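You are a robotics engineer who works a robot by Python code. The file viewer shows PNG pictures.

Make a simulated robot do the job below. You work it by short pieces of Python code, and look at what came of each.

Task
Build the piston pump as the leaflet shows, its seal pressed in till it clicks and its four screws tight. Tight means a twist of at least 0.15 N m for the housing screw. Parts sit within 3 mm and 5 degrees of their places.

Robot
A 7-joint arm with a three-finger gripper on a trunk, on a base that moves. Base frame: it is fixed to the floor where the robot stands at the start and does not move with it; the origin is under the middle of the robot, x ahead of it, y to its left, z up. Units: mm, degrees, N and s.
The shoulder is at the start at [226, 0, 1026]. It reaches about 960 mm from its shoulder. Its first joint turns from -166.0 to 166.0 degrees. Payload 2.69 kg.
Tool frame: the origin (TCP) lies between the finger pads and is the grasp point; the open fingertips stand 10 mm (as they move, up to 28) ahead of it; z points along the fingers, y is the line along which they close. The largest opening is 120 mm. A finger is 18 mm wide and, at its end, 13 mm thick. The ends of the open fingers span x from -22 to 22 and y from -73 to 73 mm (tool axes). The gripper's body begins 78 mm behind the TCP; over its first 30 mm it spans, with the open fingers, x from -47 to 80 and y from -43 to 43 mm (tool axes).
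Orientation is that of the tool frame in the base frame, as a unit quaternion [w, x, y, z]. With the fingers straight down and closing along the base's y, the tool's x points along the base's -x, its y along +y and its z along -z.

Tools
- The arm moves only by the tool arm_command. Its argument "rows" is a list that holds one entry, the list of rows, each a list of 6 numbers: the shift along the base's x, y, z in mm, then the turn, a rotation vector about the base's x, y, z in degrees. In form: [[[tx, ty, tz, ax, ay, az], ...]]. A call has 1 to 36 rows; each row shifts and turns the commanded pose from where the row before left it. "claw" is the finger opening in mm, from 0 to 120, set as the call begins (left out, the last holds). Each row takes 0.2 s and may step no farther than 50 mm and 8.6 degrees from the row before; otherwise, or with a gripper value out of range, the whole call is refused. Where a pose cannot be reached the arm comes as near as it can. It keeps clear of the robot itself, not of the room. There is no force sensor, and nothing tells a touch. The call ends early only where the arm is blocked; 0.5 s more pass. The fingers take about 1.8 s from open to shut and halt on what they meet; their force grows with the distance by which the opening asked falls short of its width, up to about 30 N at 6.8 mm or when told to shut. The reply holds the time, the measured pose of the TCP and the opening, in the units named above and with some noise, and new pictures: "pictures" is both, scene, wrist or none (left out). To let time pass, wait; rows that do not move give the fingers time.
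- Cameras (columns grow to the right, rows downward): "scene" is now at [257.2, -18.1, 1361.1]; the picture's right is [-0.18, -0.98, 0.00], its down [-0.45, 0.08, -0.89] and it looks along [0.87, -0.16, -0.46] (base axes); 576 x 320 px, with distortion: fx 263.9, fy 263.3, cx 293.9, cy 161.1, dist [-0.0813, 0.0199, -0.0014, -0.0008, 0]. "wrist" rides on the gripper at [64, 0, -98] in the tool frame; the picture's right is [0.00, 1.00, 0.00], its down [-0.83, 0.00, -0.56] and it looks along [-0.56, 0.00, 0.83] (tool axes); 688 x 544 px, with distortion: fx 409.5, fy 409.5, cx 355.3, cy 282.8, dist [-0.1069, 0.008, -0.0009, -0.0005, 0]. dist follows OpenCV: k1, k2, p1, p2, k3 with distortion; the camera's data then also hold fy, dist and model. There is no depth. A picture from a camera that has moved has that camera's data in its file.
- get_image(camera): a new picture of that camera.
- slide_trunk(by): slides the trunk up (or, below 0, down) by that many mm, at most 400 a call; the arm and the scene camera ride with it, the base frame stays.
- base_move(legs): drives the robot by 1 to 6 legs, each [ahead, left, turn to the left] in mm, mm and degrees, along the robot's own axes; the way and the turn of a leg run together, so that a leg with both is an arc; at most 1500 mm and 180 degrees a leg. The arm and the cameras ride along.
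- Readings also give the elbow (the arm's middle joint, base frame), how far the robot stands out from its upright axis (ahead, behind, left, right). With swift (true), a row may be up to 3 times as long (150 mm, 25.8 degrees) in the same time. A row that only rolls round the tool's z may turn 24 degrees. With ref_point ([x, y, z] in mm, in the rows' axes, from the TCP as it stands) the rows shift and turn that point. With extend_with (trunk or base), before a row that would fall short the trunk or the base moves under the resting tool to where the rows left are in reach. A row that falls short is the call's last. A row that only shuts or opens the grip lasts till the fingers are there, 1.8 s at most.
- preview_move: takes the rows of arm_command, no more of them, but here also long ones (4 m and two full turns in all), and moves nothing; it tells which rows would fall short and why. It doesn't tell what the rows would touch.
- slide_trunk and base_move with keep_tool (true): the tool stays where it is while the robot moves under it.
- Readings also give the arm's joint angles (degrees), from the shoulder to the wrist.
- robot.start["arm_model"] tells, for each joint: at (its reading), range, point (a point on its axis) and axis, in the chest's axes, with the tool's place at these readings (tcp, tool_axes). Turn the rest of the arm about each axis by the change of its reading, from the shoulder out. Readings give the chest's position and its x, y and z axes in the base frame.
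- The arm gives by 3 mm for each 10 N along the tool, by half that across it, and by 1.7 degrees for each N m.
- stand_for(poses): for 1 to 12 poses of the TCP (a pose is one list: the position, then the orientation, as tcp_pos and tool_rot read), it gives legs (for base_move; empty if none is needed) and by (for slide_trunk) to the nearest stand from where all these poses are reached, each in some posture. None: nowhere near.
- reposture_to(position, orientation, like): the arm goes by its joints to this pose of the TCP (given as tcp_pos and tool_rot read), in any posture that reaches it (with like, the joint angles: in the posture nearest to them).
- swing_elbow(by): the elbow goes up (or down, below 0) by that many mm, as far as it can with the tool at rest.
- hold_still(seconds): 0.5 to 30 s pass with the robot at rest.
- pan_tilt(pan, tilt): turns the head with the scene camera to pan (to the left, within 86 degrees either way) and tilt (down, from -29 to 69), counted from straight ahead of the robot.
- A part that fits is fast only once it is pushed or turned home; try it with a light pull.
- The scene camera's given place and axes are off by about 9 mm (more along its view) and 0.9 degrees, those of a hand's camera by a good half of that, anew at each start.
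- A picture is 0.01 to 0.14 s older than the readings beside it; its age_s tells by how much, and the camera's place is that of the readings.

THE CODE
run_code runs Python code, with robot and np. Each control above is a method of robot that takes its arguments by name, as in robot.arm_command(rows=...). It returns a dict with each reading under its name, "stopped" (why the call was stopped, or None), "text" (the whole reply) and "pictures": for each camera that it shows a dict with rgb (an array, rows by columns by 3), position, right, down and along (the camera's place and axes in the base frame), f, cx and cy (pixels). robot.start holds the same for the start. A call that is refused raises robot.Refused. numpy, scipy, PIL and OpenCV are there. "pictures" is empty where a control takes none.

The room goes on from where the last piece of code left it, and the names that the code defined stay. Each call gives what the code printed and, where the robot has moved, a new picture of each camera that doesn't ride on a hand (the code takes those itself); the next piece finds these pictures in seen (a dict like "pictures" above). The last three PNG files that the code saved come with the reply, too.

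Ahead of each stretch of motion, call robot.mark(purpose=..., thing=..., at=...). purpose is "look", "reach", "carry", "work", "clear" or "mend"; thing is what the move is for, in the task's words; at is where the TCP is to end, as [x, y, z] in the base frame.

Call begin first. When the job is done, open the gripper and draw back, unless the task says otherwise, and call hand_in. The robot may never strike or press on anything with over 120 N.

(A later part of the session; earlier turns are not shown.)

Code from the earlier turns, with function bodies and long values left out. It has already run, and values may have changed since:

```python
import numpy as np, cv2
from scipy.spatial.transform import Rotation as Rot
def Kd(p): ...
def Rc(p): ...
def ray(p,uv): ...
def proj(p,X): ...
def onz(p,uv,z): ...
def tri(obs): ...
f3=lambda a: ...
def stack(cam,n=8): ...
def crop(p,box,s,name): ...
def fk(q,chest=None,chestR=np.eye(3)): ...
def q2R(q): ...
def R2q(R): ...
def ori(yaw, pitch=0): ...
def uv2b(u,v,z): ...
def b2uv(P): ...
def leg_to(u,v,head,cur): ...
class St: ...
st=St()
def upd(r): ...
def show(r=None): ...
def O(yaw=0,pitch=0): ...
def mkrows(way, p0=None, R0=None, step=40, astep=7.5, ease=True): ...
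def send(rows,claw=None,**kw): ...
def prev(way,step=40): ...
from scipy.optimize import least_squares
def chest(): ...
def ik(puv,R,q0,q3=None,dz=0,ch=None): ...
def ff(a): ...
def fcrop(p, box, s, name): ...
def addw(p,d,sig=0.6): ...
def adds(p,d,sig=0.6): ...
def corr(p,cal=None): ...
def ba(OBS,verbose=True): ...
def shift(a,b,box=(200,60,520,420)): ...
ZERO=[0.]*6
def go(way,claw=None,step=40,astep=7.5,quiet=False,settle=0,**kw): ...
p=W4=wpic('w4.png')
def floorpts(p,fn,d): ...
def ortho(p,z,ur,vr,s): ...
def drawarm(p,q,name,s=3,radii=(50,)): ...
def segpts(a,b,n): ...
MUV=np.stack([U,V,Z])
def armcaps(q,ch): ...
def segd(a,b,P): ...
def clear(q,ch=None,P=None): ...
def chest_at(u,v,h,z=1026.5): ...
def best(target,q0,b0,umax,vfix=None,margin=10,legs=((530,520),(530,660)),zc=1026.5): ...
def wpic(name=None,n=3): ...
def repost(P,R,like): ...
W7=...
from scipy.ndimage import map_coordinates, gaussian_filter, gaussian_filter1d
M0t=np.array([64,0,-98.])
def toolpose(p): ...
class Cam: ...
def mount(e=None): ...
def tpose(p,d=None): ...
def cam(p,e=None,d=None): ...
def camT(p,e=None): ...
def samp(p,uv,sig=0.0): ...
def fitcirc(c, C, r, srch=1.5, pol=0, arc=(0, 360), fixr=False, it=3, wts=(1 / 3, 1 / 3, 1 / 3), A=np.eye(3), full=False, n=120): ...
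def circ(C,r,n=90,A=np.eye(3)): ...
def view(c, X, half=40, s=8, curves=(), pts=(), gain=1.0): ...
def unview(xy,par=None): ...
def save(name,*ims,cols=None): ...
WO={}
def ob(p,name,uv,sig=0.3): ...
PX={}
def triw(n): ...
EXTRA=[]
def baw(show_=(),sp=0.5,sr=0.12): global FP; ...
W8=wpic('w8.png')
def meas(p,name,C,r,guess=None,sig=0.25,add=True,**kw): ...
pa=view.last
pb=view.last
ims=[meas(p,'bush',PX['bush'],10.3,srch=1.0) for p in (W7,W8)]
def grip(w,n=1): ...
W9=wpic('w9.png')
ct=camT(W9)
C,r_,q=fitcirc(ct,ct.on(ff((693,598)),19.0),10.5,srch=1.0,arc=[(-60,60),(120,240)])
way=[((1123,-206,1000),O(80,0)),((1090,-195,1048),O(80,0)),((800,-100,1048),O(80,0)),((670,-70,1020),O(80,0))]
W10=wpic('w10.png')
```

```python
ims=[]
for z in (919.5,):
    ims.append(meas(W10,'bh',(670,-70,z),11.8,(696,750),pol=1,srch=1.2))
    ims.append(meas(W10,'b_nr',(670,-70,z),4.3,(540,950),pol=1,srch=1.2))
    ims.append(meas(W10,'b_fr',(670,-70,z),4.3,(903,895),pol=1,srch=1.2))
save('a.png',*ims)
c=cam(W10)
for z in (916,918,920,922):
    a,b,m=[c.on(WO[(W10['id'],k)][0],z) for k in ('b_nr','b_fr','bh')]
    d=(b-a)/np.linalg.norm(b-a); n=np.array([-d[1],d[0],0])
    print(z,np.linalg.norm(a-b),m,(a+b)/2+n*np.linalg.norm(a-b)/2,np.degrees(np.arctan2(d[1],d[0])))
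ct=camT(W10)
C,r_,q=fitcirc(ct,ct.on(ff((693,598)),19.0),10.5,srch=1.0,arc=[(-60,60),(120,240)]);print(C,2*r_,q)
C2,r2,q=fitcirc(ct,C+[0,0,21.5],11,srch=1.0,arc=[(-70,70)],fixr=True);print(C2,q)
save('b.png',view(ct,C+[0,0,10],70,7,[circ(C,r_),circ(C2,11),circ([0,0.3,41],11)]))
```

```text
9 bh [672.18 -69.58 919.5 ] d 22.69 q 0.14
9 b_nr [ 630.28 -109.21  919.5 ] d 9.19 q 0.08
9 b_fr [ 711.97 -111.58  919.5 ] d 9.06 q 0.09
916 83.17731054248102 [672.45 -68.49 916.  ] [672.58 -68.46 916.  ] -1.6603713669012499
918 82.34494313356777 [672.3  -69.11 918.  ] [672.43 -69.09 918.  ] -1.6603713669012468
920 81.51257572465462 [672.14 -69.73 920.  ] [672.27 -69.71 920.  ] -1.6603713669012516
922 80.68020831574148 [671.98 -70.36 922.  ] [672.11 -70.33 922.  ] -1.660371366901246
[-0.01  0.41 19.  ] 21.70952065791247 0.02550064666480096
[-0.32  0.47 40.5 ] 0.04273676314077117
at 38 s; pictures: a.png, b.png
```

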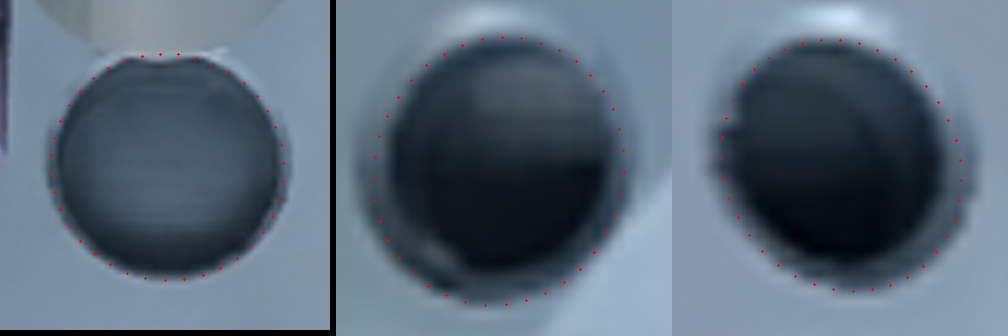

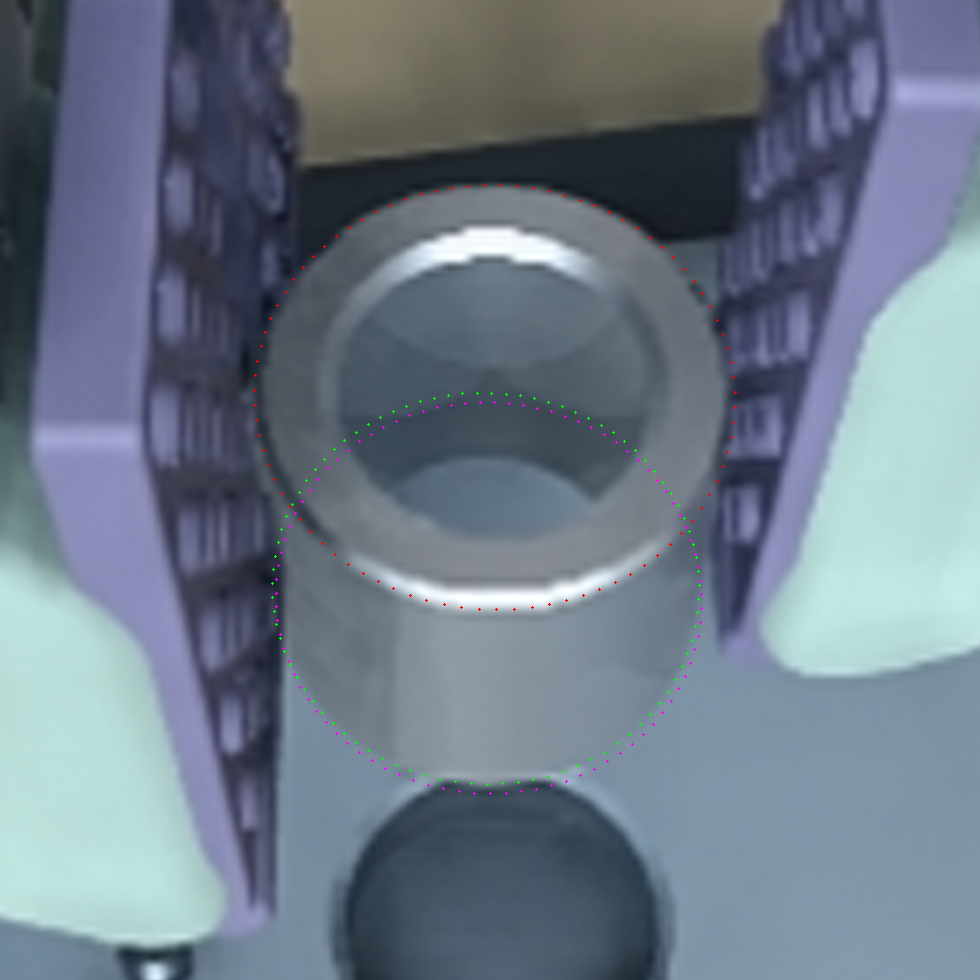

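```python
print(tpose(W10)[0],b2uv(st.cp))
go([((672.5,-69.6,964),O(80,0))],step=20,settle=2)
W11=wpic('w11.png')
ims=[]
z=919
ims.append(meas(W11,'bh',(672.3,-69.4,z),11.6,pol=1,srch=1.2,arc=[(200,320)],fixr=True,add=False))
ims.append(meas(W11,'b_nr',(630.3,-109.1,z),4.5,pol=1,srch=1.2))
ims.append(meas(W11,'b_fr',(712,-111.5,z),4.5,pol=1,srch=1.2))
save('a.png',*ims)
print(tpose(W11)[0],b2uv(st.cp))
```

```text
[ 670.51  -70.5  1020.35] [ 670.  -70. 1020.]
t 39.7 tcp uv [672.82 -68.89 962.3 ] yaw-TH,pitch,roll [80.09 -0.    0.  ] w 21.4 q [32.5, 108.8, -60.3, 139.6, 124.6, -93.4, 33.3] elbow [ 789. -408. 1159.] trunk [-603.0, 10.0] stopped None
   err to cmd [ 0.32  0.71 -1.7 ] [-0.   -0.    0.09]
10 bh [671.37 -68.73 919.  ] d 23.2 q 0.05
10 b_nr [ 629.34 -108.66  919.  ] d 9.12 q 0.09
10 b_fr [ 710.85 -111.    919.  ] d 8.97 q 0.09
[672.68 -69.45 963.52] [672.5 -69.6 964. ]
at 40 s; pictures: scene, w11.png, a.png
```

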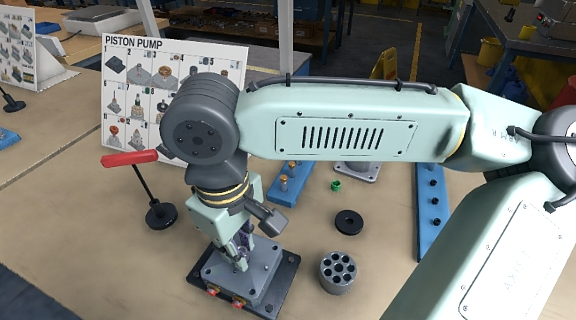

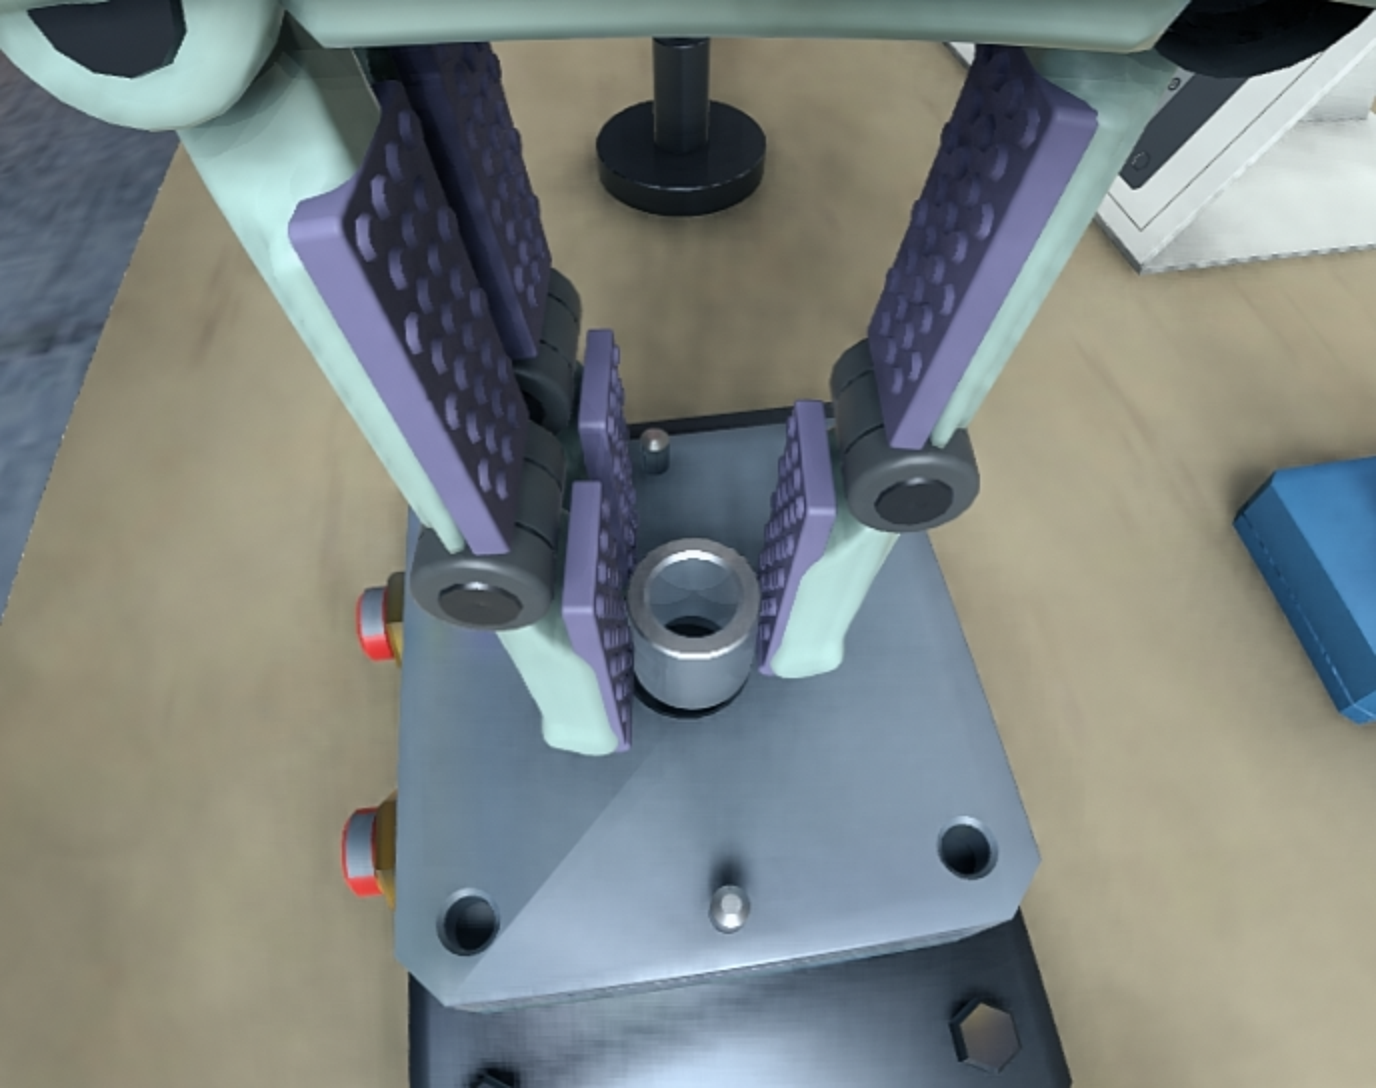

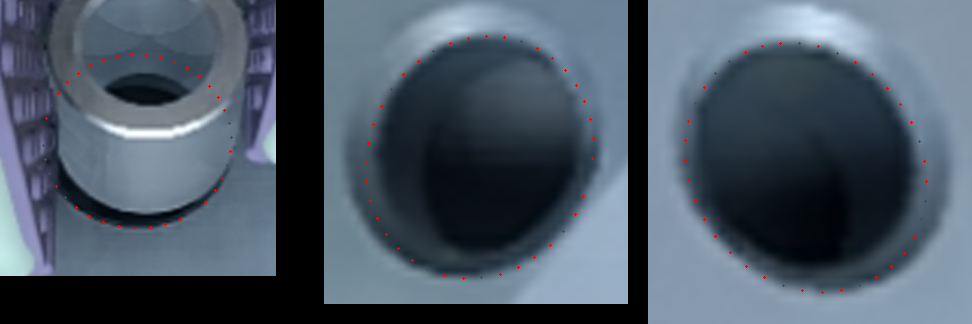

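```python
def rel(d,step=10,settle=1,R=None,claw=None,quiet=False):
    return go([(b2uv(st.cp)+np.array(d,float),R or st.cR)],step=step,settle=settle,claw=claw,quiet=quiet)
def track(p0,p1,pts,rad=8,guess=None,rot=False,verbose=True):
    # true tool shift between two pictures from small flat patches at 3D points pts (as placed by p0's camera)
    c0=cam(p0); t0,R0=tpose(p0); dcmd=b2uv(p1['cp']-p0['cp']); dR=MUV@p1['cR']@p0['cR'].T@MUV.T
    mt,mR=mount()
    g=np.arange(-rad,rad+.01,0.4); G=np.stack(np.meshgrid(g,g),-1).reshape(-1,2); G=G[(G**2).sum(1)<=rad*rad]
    X=np.concatenate([np.array(P)+np.c_[G,np.zeros(len(G))] for P in pts]); n=len(pts)
    def nz(I): I=I.reshape(n,-1); return ((I-I.mean(1,keepdims=True))/(I.std(1,keepdims=True)+2)).ravel()
    x=np.r_[np.zeros(3) if guess is None else guess,np.zeros(3 if rot else 0)]
    for sg in (3,1.5,0.7):
        A=cv2.GaussianBlur(p0['rgb'].astype(np.float32).mean(2),(0,0),sg);B=cv2.GaussianBlur(p1['rgb'].astype(np.float32).mean(2),(0,0),sg)
        uv=c0.proj(X); I0=nz(map_coordinates(A,[uv[:,1],uv[:,0]],order=1))
        def f(x):
            R=(Rot.from_rotvec(np.radians(x[3:])).as_matrix() if rot else np.eye(3))@dR@R0; uv=Cam(p1,t0+dcmd+x[:3]+R@mt,R@mR).proj(X)
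            return nz(map_coordinates(B,[uv[:,1],uv[:,0]],order=1))-I0
        s=least_squares(f,x,diff_step=None,x_scale=1,loss='soft_l1',f_scale=0.3,jac=lambda x:np.stack([(f(x+e*0.03)-f(x-e*0.03))/0.06 for e in np.eye(len(x))],1),max_nfev=30); x=s.x
    if verbose: print('cmd shift',dcmd,'true minus cmd',x,'rms',np.sqrt(np.mean(s.fun**2)).round(2))
    return x
rel((-0.95,0.55,-3),settle=0,quiet=True)
rel((0,0,-10),step=5,settle=2)
W12=wpic('w12.png')
HP=[(629.34,-108.66,919),(710.85,-111,919)]
track(W11,W12,HP)
```

```text
t 41.5 tcp uv [672.18 -68.47 950.8 ] yaw-TH,pitch,roll [80.09  0.08  0.08] w 21.4 q [32.6, 108.6, -62.5, 140.9, 122.9, -91.6, 33.6] elbow [ 789. -409. 1158.] trunk [-603.0, 10.0] stopped None
   err to cmd [ 0.63  0.58 -0.2 ] [0.08 0.08 0.09]
cmd shift [ -0.95   0.55 -13.  ] true minus cmd [ 0.18 -0.01  0.6 ] rms 0.06
at 42 s; pictures: scene, w12.png
```

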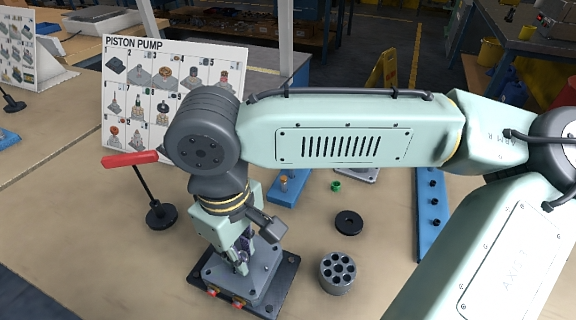

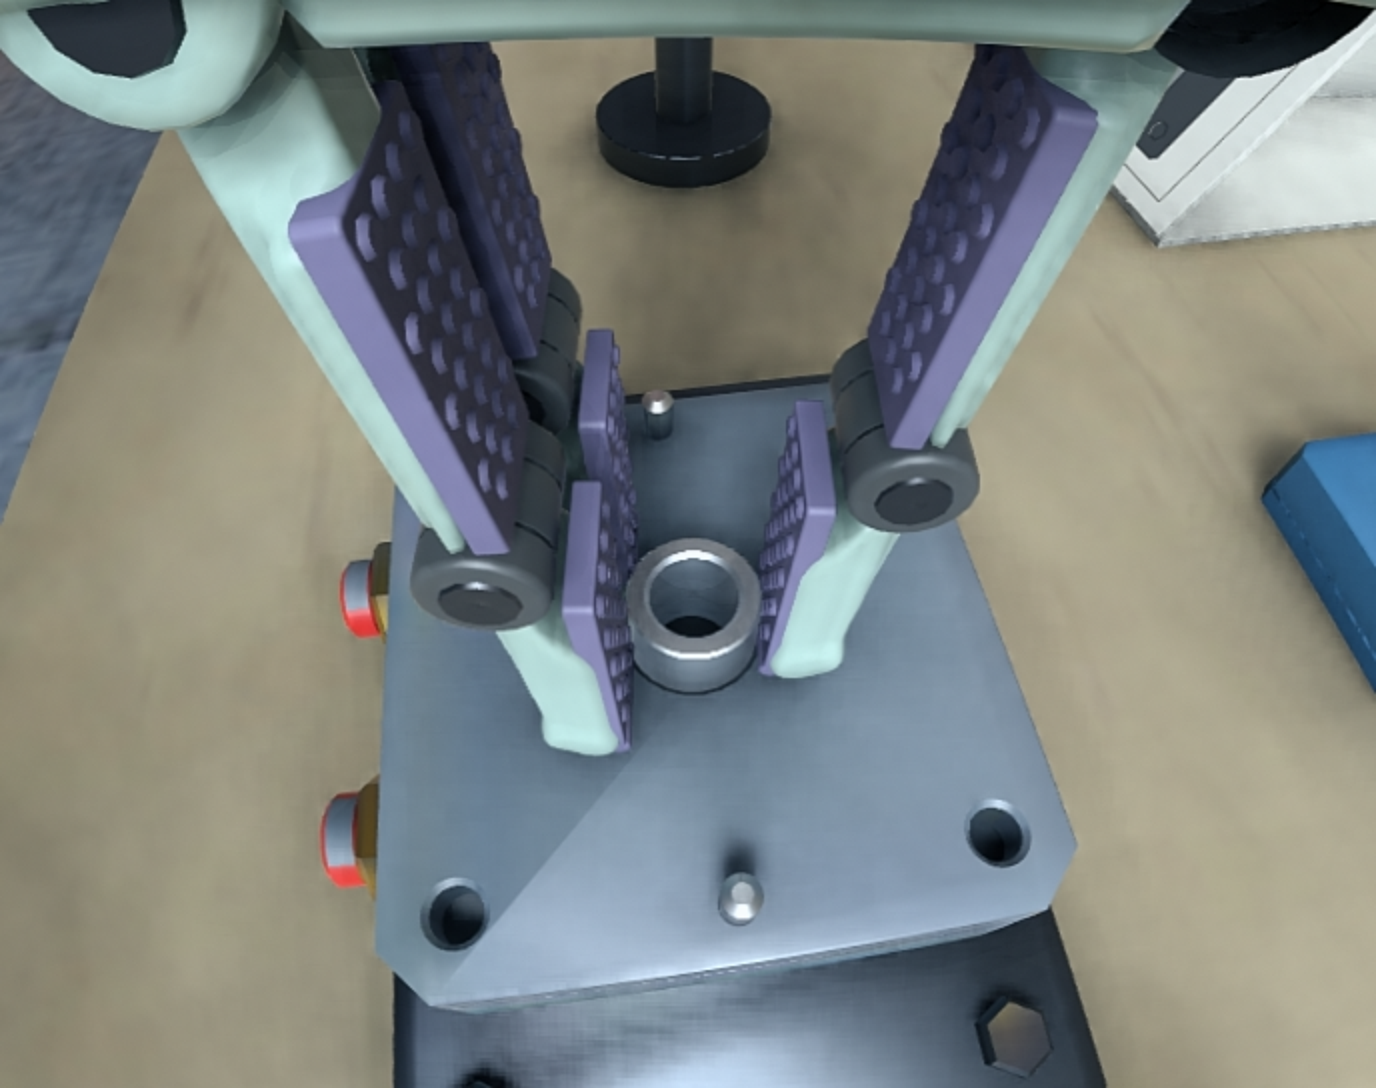

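```python
rel((0,0,-3),step=3,settle=2)
W13=wpic()
track(W11,W13,HP); track(W12,W13,HP,rot=True)
ct=camT(W13)
C,r_,q=fitcirc(ct,(0,0.4,19),10.8,srch=1.0,arc=[(-60,60),(120,240)]);print(C,2*r_,q)
print('pin',cam(W10).on(ff((597,761)),923))
save('a.png',view(ct,(0,0,25),110,5))
```

```text
t 42.2 tcp uv [672.26 -68.58 950.3 ] yaw-TH,pitch,roll [80.09  0.08  0.24] w 21.4 q [32.6, 108.5, -62.6, 140.9, 122.8, -91.6, 33.5] elbow [ 793. -411. 1156.] trunk [-603.0, 10.0] stopped None
   err to cmd [0.71 0.47 2.3 ] [0.08 0.24 0.09]
cmd shift [ -0.95   0.55 -16.  ] true minus cmd [ 0.28 -0.01  3.11] rms 0.06
cmd shift [-0.  0. -3.] true minus cmd [ 0.01 -0.33  2.93  0.6  -0.07  0.04] rms 0.03
[ 0.05  0.51 19.  ] 21.67005507551383 0.040851610430905516
pin [648.25 -69.41 923.  ]
at 42 s; pictures: scene, a.png
```

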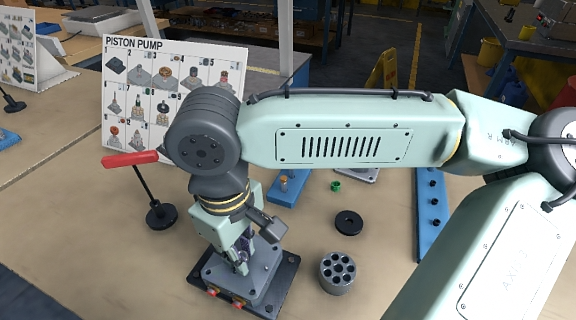

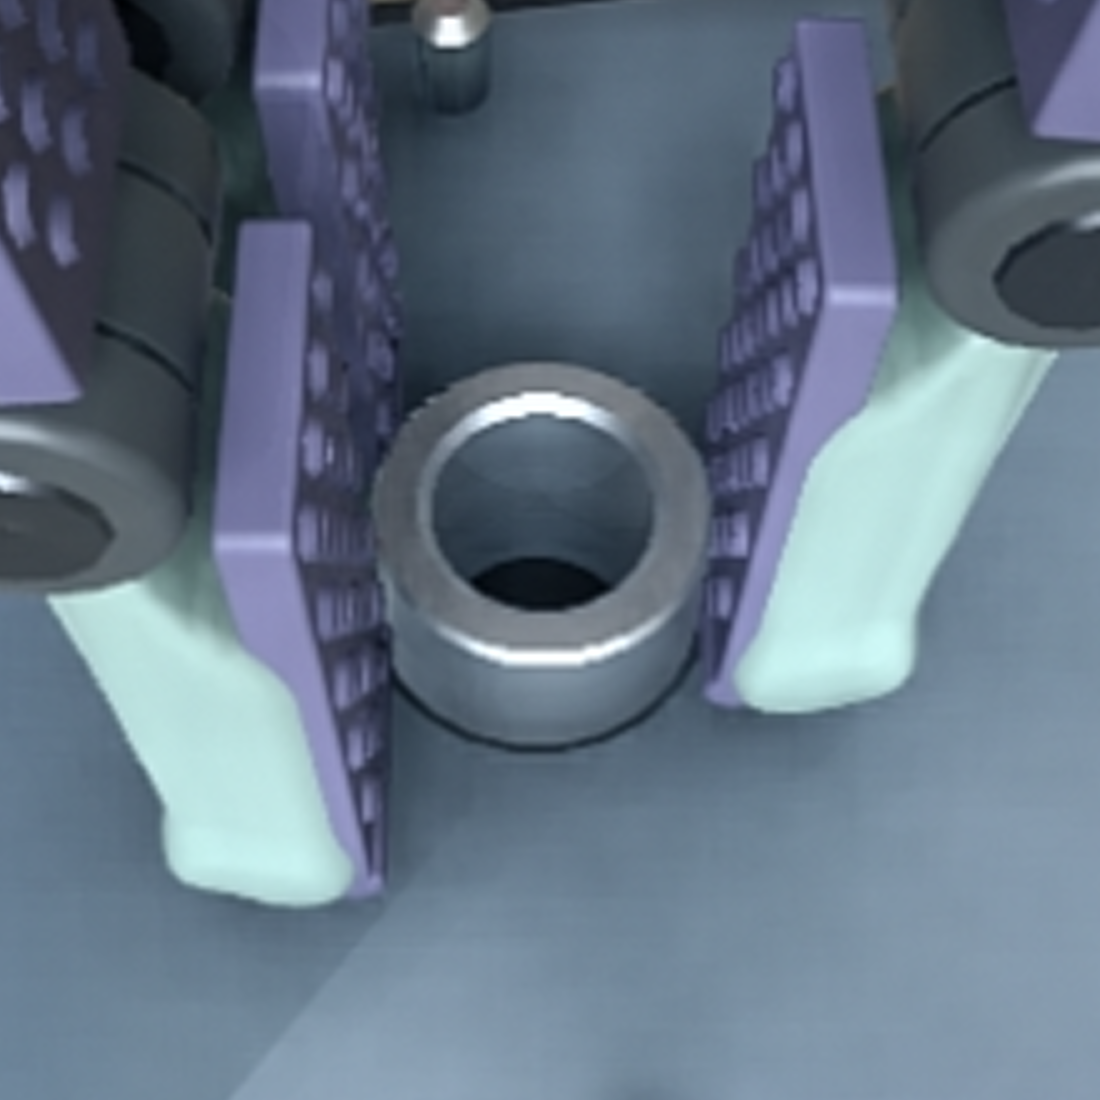

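```python
robot.mark(purpose="clear", thing="bush", at=list(uv2b(671.5,-69,952)))
rel((0,0,3.6),settle=0,quiet=True)
grip(40)
W14=wpic()
track(W11,W14,HP)
ct=camT(W14)
for z in (19,20,21,22,23):
    C,r_,q=fitcirc(ct,(0,0.4,z),10.8,srch=1.5);print(C,2*r_,q)
save('a.png',view(ct,(0,0,25),110,5))
```

```text
grip 40.3 t 43.6 err [ 0.17 -0.86 -0.9 ]
cmd shift [ -0.95   0.55 -12.4 ] true minus cmd [ 0.73 -1.04  0.27] rms 0.08
[-0.6  1.1 19. ] 21.576435803728536 0.033051865070634935
[-1.14  1.09 20.  ] 21.76497557053682 0.033186921518845135
[-0.36  0.88 21.  ] 19.567000346225694 0.12434783462051666
[ 0.1   1.06 22.  ] 21.68238487083255 0.16431685277374264
[ 1.06  1.11 23.  ] 21.49630679910232 0.22983820052938048
at 44 s; pictures: scene, a.png
```

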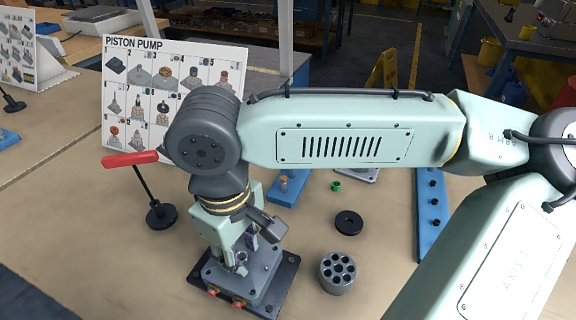

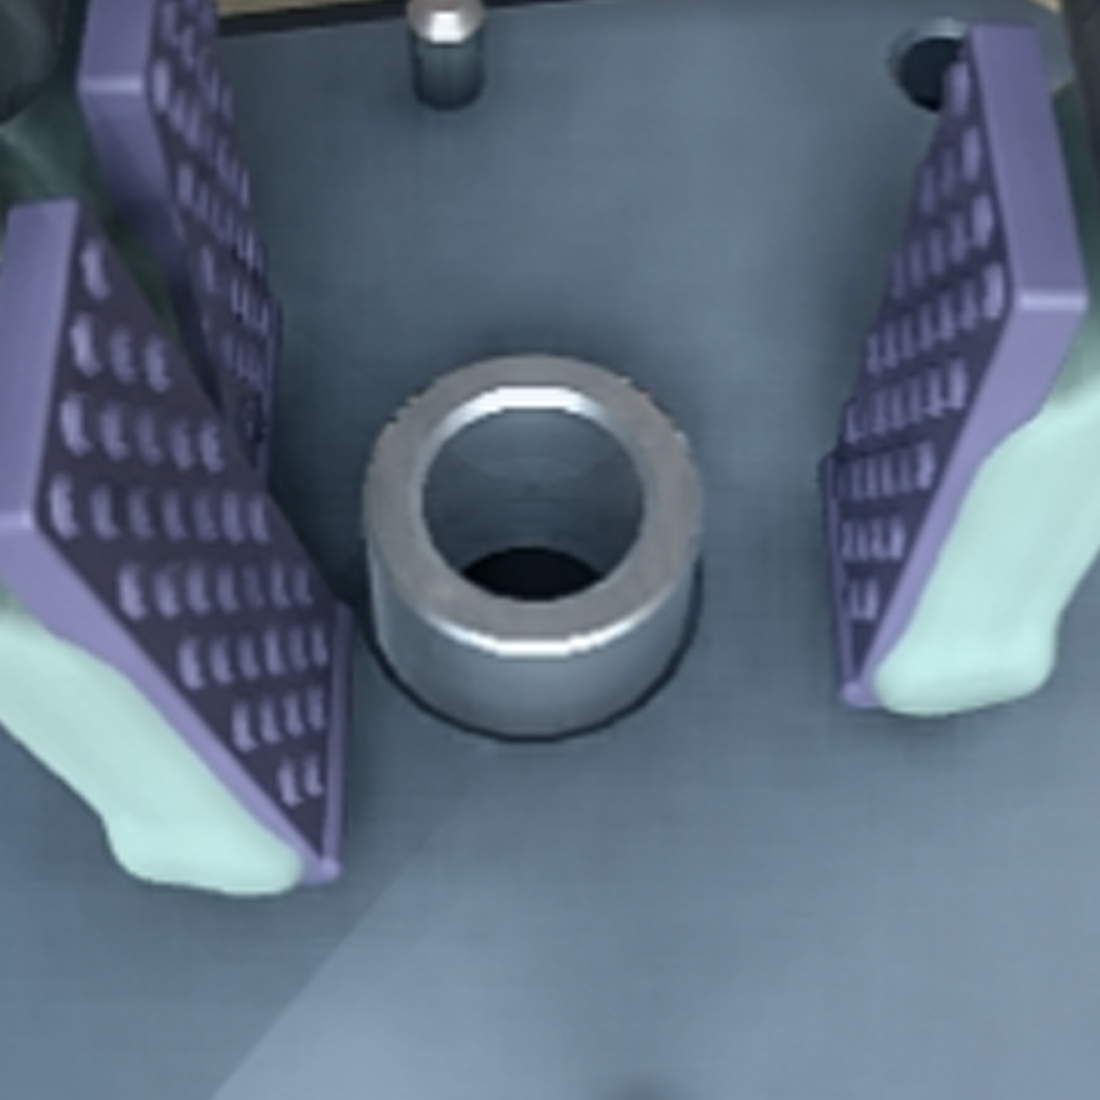

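```python
robot.mark(purpose="reach", thing="valve plate", at=list(uv2b(1111,114,907)))
go([((671.5,-69,975),O(80,0)),((690,-66,1025),O(80,0))],claw=84,settle=2)
W15=wpic('w15.png')
ims=[]
for p in (W4,W7):
    ims.append(meas(p,'vp',PX['vp'],28,srch=2.5,sig=0.4))
save('a.png',*ims)
```

```text
t 44.7 tcp uv [ 690.11  -66.06 1025.1 ] yaw-TH,pitch,roll [79.92  0.16  0.16] w 84.0 q [32.6, 111.8, -54.4, 130.9, 130.1, -99.5, 29.1] elbow [ 782. -407. 1178.] trunk [-603.0, 10.0] stopped None
   err to cmd [ 0.11 -0.06  0.1 ] [ 0.16  0.16 -0.08]
3 vp [1110.81  113.99  884.42] d 60.23 q 0.09
6 vp [1110.98  114.54  884.42] d 60.39 q 0.13
at 45 s; pictures: scene, w15.png, a.png
```

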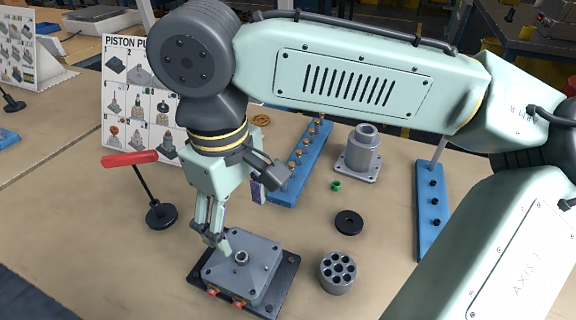

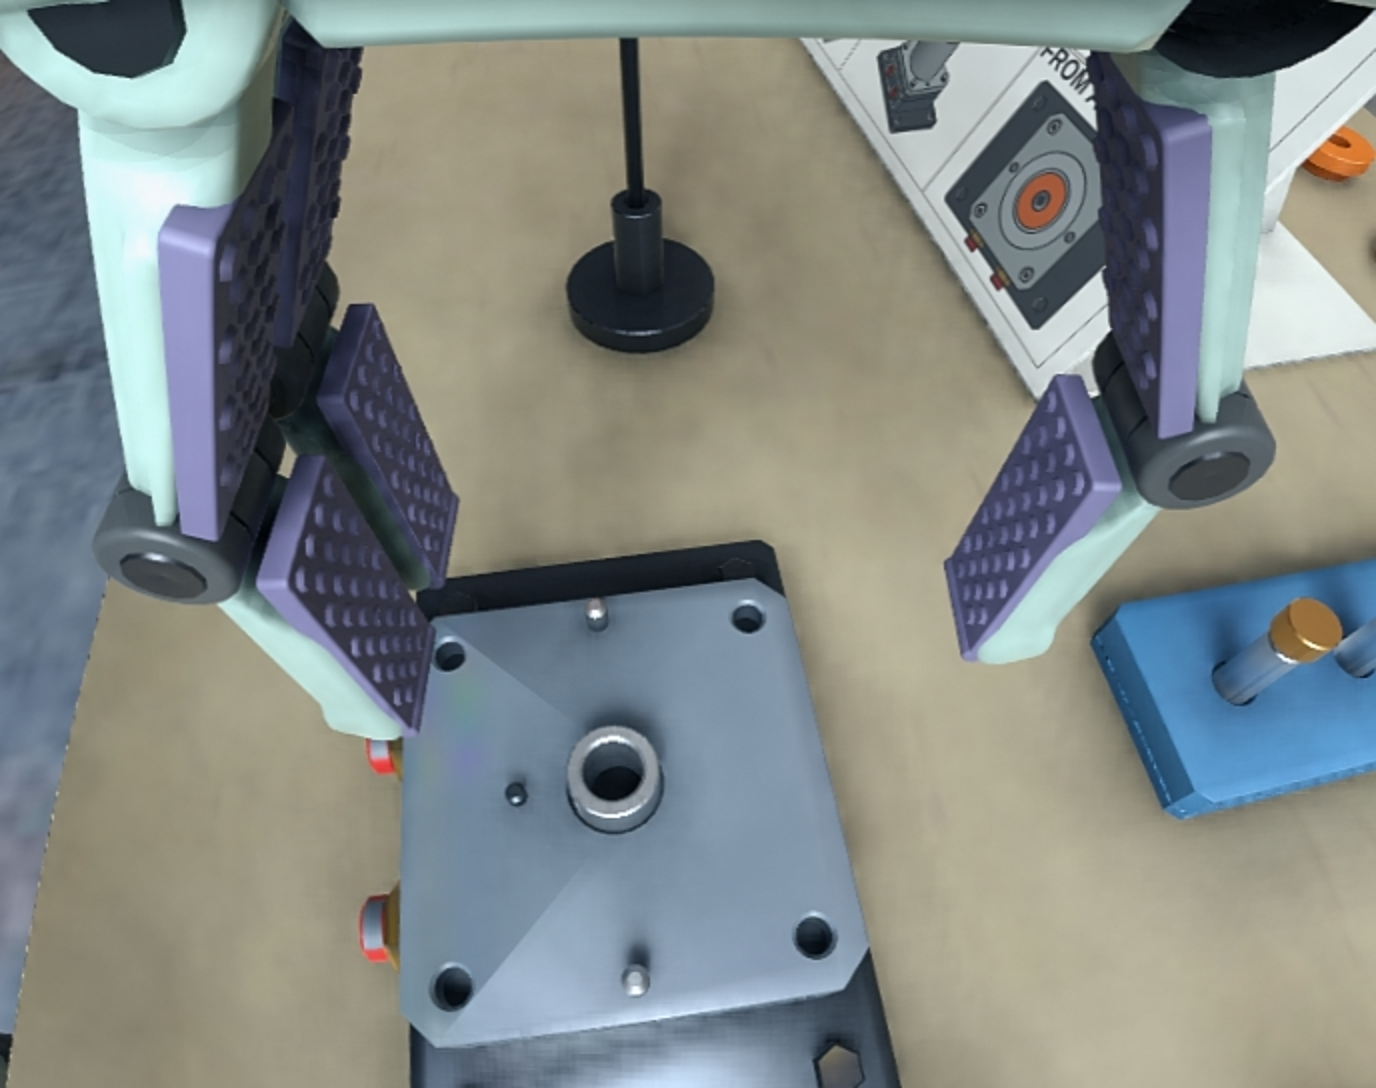

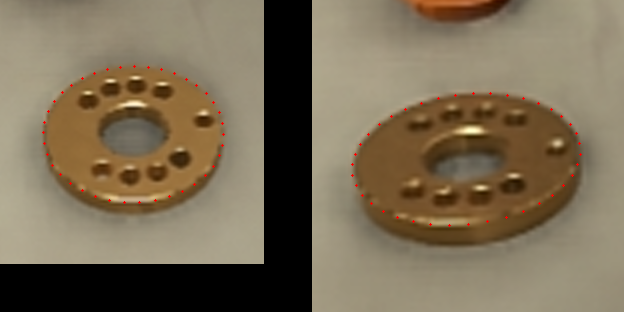

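```python
ims=[]
for k,g in dict(b_nl=(449,656),b_fl=(747,617),b_nr=(452,987),b_fr=(814,936)).items(): ims.append(meas(W15,k,(0,0,919),4.5,g,pol=1,srch=1.2))
ims.append(meas(W15,'bushT',(0,0,932),10.8,(613,770),srch=1.0))
ims.append(meas(W15,'p1',(0,0,937),7.8,(1313,625),srch=1.2,sig=0.45))
ims.append(meas(W15,'kst',(0,0,890),30,(640,286),srch=2.5,sig=0.45))
ims.append(meas(W10,'kst',(0,0,890),30,(687,262),srch=2.5,sig=0.45))
ims.append(meas(W11,'kst',(0,0,890),30,(681,143),srch=2.5,sig=0.45))
save('a.png',*ims,cols=3)
for p,a in ((W10,(1087,380)),(W11,(1141,273))): ob(p,'lBR',ff(a),0.8)
ob(W15,'seal',ff((1341,143)),1.2)
ob(W15,'dwR',ff((636,979)),0.5);ob(W10,'dwR',ff((729,939)),0.5);ob(W11,'dwR',ff((730,907)),0.5)
ob(W15,'pin',ff((516,793)),0.5);ob(W10,'pin',ff((597,761)),0.5)
def sq(P,e):
    a,b=P['b_nr'],P['b_fr']; return np.array([(np.linalg.norm(a-b)-82)/0.3,(a[2]-b[2])/0.1,(np.linalg.norm(P['hh_nr']-P['hh_fr'])-82)/0.3,(P['hh_nr'][2]-P['hh_fr'][2])/0.1,(P['hh_nr'][2]-P['hh_r'][2])/0.1])
EXTRA[:]=[sq]
baw('all')
c=cam(W15); H={k:c.on(WO[(W15['id'],k)][0],PX['b_nr'][2]) for k in ('b_nl','b_fl','b_nr','b_fr')}; print(H,np.mean(list(H.values()),0))
def pathclear(way,q3s=(-110,-95,-80,-65)):
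    for P,R in way:
        out=[]
        for q3 in q3s:
            q,e,el=ik(P,R,[0,105,q3,50,90,-100,-60],q3); out.append((q[2].round(),q[3].round(),q[5].round(),round(e,1),clear(q).min().round()))
        print(P,*[tuple(float(v) for v in o) for o in out])
pathclear([((1000,-70,1040),O(80,3)),((1105,10,1010),O(80,5)),((1111,80,985),O(80,5)),((1111,112,950),O(80,5)),((1111,112,906),O(80,5)),((1111,112,906),O(80,7))])
```

```text
14 b_nl [631.67 -27.2  919.  ] d 8.62 q 0.09
14 b_fl [713.25 -29.59 919.  ] d 8.64 q 0.06
14 b_nr [ 629.26 -108.96  919.  ] d 9.15 q 0.1
14 b_fr [ 710.98 -111.3   919.  ] d 9.13 q 0.1
14 bushT [671.55 -69.09 932.  ] d 21.58 q 0.07
14 p1 [858.14 -67.16 937.  ] d 15.6 q 0.08
14 kst [708.48 146.81 890.  ] d 63.25 q 0.18
9 kst [709.4 147.2 890. ] d 63.35 q 0.07
10 kst [708.63 147.15 890.  ] d 63.24 q 0.12
mount [-1.87  3.37  2.37  0.13  0.68  0.07] sd [0.58 0.33 1.04 0.14 0.12 0.05] fing [ 8.67  8.54 13.04  0.85] fing res 1.05
0 [-0.16  0.65  0.29  0.1  -0.06  0.12] maxres 0.94 bush
1 [ 0.13  0.44  1.28  0.03 -0.03  0.07] maxres 0.58 htop
2 [-0.01  0.08 -0.03  0.01  0.    0.  ] maxres 0.05 lBR
3 [-0.55 -0.21 -0.21 -0.08 -0.04  0.01] maxres 0.55 lBR
4 [ 0.74 -0.61 -0.3  -0.03 -0.04 -0.07] maxres 0.27 p6
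5 [-0.2   0.83 -0.38  0.08 -0.01 -0.07] maxres 0.37 sc4
6 [ 0.12 -0.   -0.29 -0.04 -0.03  0.05] maxres 0.32 hh_nr
7 [-0.09 -0.36 -0.04 -0.04 -0.01  0.03] maxres 0.21 p7
9 [-0.61  0.26 -0.12  0.02  0.06 -0.02] maxres 0.84 pin
10 [ 0.31 -0.22  0.3   0.02 -0.05  0.02] maxres 0.47 lBR
14 [ 0.23 -0.04  0.02  0.04 -0.04  0.02] maxres 0.86 pin
b_fr [ 711.48 -111.23  918.79] [0.4  0.49 1.25]
b_nr [ 629.54 -108.86  918.79] [0.39 0.51 1.25]
bush [1122.84 -206.64  900.5 ] [0.4  0.54 1.52]
dwR [ 670.59 -113.26  924.72] [0.39 0.54 2.43]
foot [1047.43   69.96  879.25] [0.85 2.34 2.8 ]
hh_fr [1057.82 -251.09  887.87] [0.47 0.51 1.29]
hh_nr [ 976.29 -242.31  887.87] [0.54 0.6  1.29]
hh_r [1016.57 -250.84  887.87] [0.55 0.51 1.28]
htop [1034.57 -205.7   980.88] [1.91 0.87 1.99]
kst [708.9  146.22 891.48] [0.82 3.53 2.93]
lBR [857.16  62.43 880.34] [0.75 0.77 1.42]
p1 [861.07 -66.43 935.11] [1.2  0.79 1.89]
p3 [952.5  -68.87 936.73] [0.67 0.71 1.56]
p4 [997.84 -69.65 937.51] [0.56 0.68 1.36]
p5 [1043.51  -70.46  937.66] [0.52 0.72 1.42]
p6 [1089.71  -70.86  937.04] [0.51 0.76 1.54]
p7 [1135.39  -71.48  937.45] [0.46 0.75 1.39]
pin [647.28 -66.88 917.57] [0.55 1.33 4.06]
sc1 [ 826.82 -389.07  905.49] [0.9  0.81 1.85]
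sc2 [ 883.12 -385.91  904.89] [1.04 0.82 1.88]
sc3 [ 939.01 -382.66  904.51] [1.25 0.85 1.96]
sc4 [ 994.41 -380.21  903.78] [0.96 0.77 1.6 ]
seal [1114.97  210.26  895.52] [1.09 2.04 2.13]
vp [1111.1   112.41  886.15] [0.76 1.99 2.27]
{'b_nl': array([631.98, -26.94, 918.79]), 'b_fl': array([713.78, -29.26, 918.79]), 'b_nr': array([ 629.58, -108.9 ,  918.79]), 'b_fr': array([ 711.45, -111.26,  918.79])} [671.7  -69.09 918.79]
(1000, -70, 1040) (-92.0, 80.0, -92.0, 4.9, 92.0) (-91.0, 81.0, -92.0, 1.1, 93.0) (-80.0, 81.0, -100.0, 0.0, 94.0) (-65.0, 81.0, -113.0, 0.0, 94.0)
(1105, 10, 1010) (-110.0, 43.0, -93.0, 0.0, 70.0) (-95.0, 43.0, -98.0, 0.0, 70.0) (-80.0, 43.0, -104.0, 0.0, 70.0) (-65.0, 43.0, -110.0, 0.0, 70.0)
(1111, 80, 985) (-110.0, 20.0, -98.0, 0.0, 47.0) (-95.0, 20.0, -100.0, 0.0, 46.0) (-80.0, 20.0, -103.0, 0.0, 43.0) (-65.0, 20.0, -105.0, 0.0, 40.0)
(1111, 112, 950) (-110.0, 11.0, -96.0, 2.8, 3.0) (-95.0, 11.0, -98.0, 2.8, 2.0) (-80.0, 11.0, -99.0, 2.8, 1.0) (-65.0, 11.0, -101.0, 2.8, -1.0)
(1111, 112, 906) (-110.0, 23.0, -91.0, 0.0, 7.0) (-95.0, 23.0, -94.0, 0.0, 9.0) (-80.0, 23.0, -97.0, 0.0, 11.0) (-65.0, 23.0, -100.0, 0.0, 12.0)
(1111, 112, 906) (-110.0, 30.0, -88.0, 0.0, 15.0) (-95.0, 30.0, -91.0, 0.0, 18.0) (-80.0, 30.0, -95.0, 0.0, 19.0) (-65.0, 30.0, -99.0, 0.0, 20.0)
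at 45 s; pictures: a.png
```

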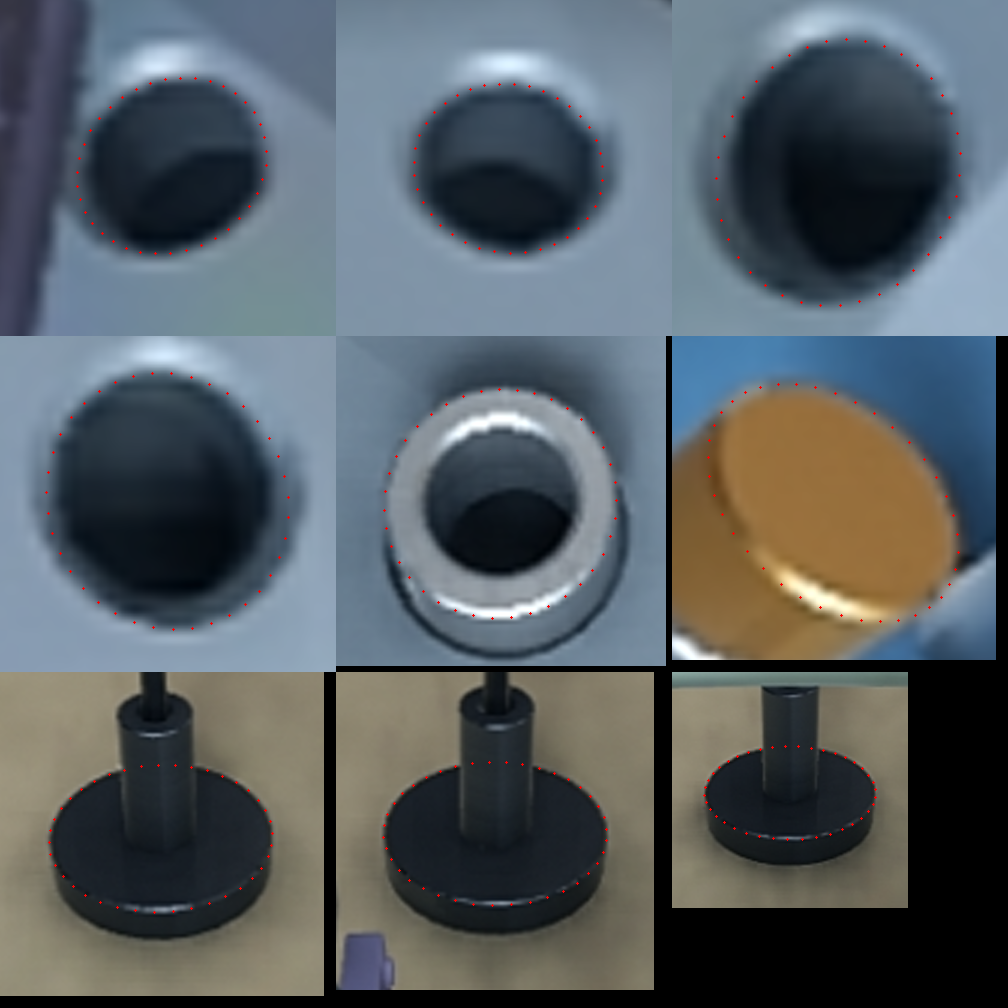

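```python
D=[]
for p,a,b in ((W9,(913,501),(480,604)),(W8,(982,504),(406,606)),(W15,(1210,476),(165,577))):
    ct=camT(p); A_=ct.on(ff(a),10.5,0);B_=ct.on(ff(b),23.5,0); print(p['w'],A_,B_); D.append((p['w'],(A_[2]+B_[2])/2))
ws=np.array([d[0] for d in D]+[119.7]); zs=np.array([d[1]-D[1][1]+28.4 for d in D]+[9.4])
s=least_squares(lambda x:x[0]+np.sqrt(x[1]**2-(ws/2-x[2])**2)-zs,[-30,60,15]); print(s.x,s.fun); TZ=s.x
tipz=lambda w:TZ[0]+np.sqrt(TZ[1]**2-(w/2-TZ[2])**2)
print([(w,round(tipz(w),1)) for w in (0,10,20,30,40,50,60,70,80,90,100,120)])
Rv=O(75,7); Tv=MUV@Rv.as_matrix()
hover=np.array([1111,112.5,878.5+0.8+22*np.sin(np.radians(7))])-Tv@[0,0,tipz(60)]
print(hover)
way=[((900,-80,1045),O(78,3)),((1095,10,1010),O(75,7)),(hover+[-3,-17,32],Rv)]
pathclear(way+[(hover,Rv)],(-95,-80,-65)); prev(way+[(hover,Rv)])
```

```text
21.4 [ 10.5  -22.77 -22.21] [ 23.5   23.24 -22.27]
35.7 [ 10.5  -30.71 -21.7 ] [ 23.5   31.12 -21.66]
84.0 [ 10.5  -54.8  -27.31] [ 23.5   54.88 -27.17]
[-27.69  56.03  17.85] [ 0.04 -0.06  0.03 -0.01]
[(0, np.float64(25.4)), (10, np.float64(26.8)), (20, np.float64(27.8)), (30, np.float64(28.3)), (40, np.float64(28.3)), (50, np.float64(27.9)), (60, np.float64(27.0)), (70, np.float64(25.6)), (80, np.float64(23.8)), (90, np.float64(21.3)), (100, np.float64(18.2)), (120, np.float64(9.2))]
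[1110.15  109.32  908.79]
(900, -80, 1045) (-78.0, 101.0, -91.0, 3.8, 125.0) (-77.0, 102.0, -91.0, 0.7, 127.0) (-65.0, 102.0, -107.0, 0.0, 128.0)
(1095, 10, 1010) (-95.0, 51.0, -94.0, 0.0, 63.0) (-80.0, 51.0, -101.0, 0.0, 63.0) (-65.0, 51.0, -109.0, 0.0, 63.0)
[1107.15   92.32  940.79] (-95.0, 36.0, -93.0, 0.0, 31.0) (-80.0, 36.0, -97.0, 0.0, 30.0) (-65.0, 36.0, -102.0, 0.0, 28.0)
[1110.15  109.32  908.79] (-95.0, 33.0, -91.0, 0.0, 18.0) (-80.0, 33.0, -95.0, 0.0, 20.0) (-65.0, 33.0, -99.0, 0.0, 20.0)
16 every row is in reach
at 45 s; pictures: scene
```

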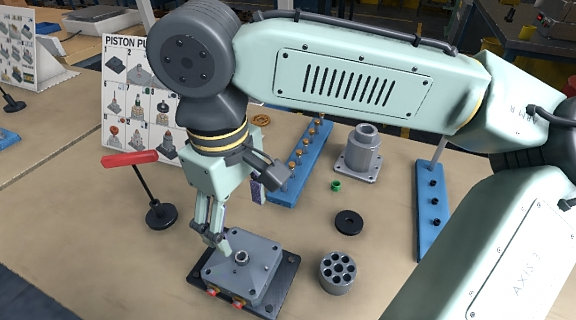

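```python
GV=hover.copy()
go(way,claw=76,settle=2)
print(clear(st.q))
W16=wpic('w16.png')
S5=stack('scene',3);S5['cam']='s'; crop(S5,(170,0,400,170),6,'a.png')
```

```text
t 48.2 tcp uv [1107.09   90.84  940.7 ] yaw-TH,pitch,roll [75.04  6.98  0.12] w 76.1 q [-8.9, 100.4, -83.0, 36.5, 94.1, -96.4, -28.2] elbow [ 833. -167. 1098.] trunk [-603.0, 10.0] stopped None
   err to cmd [-0.06 -1.48 -0.09] [-0.01  0.12  0.06]
[271.96 196.3  136.34  31.97  49.17  45.2   97.32]
at 48 s; pictures: scene, w16.png, a.png
```

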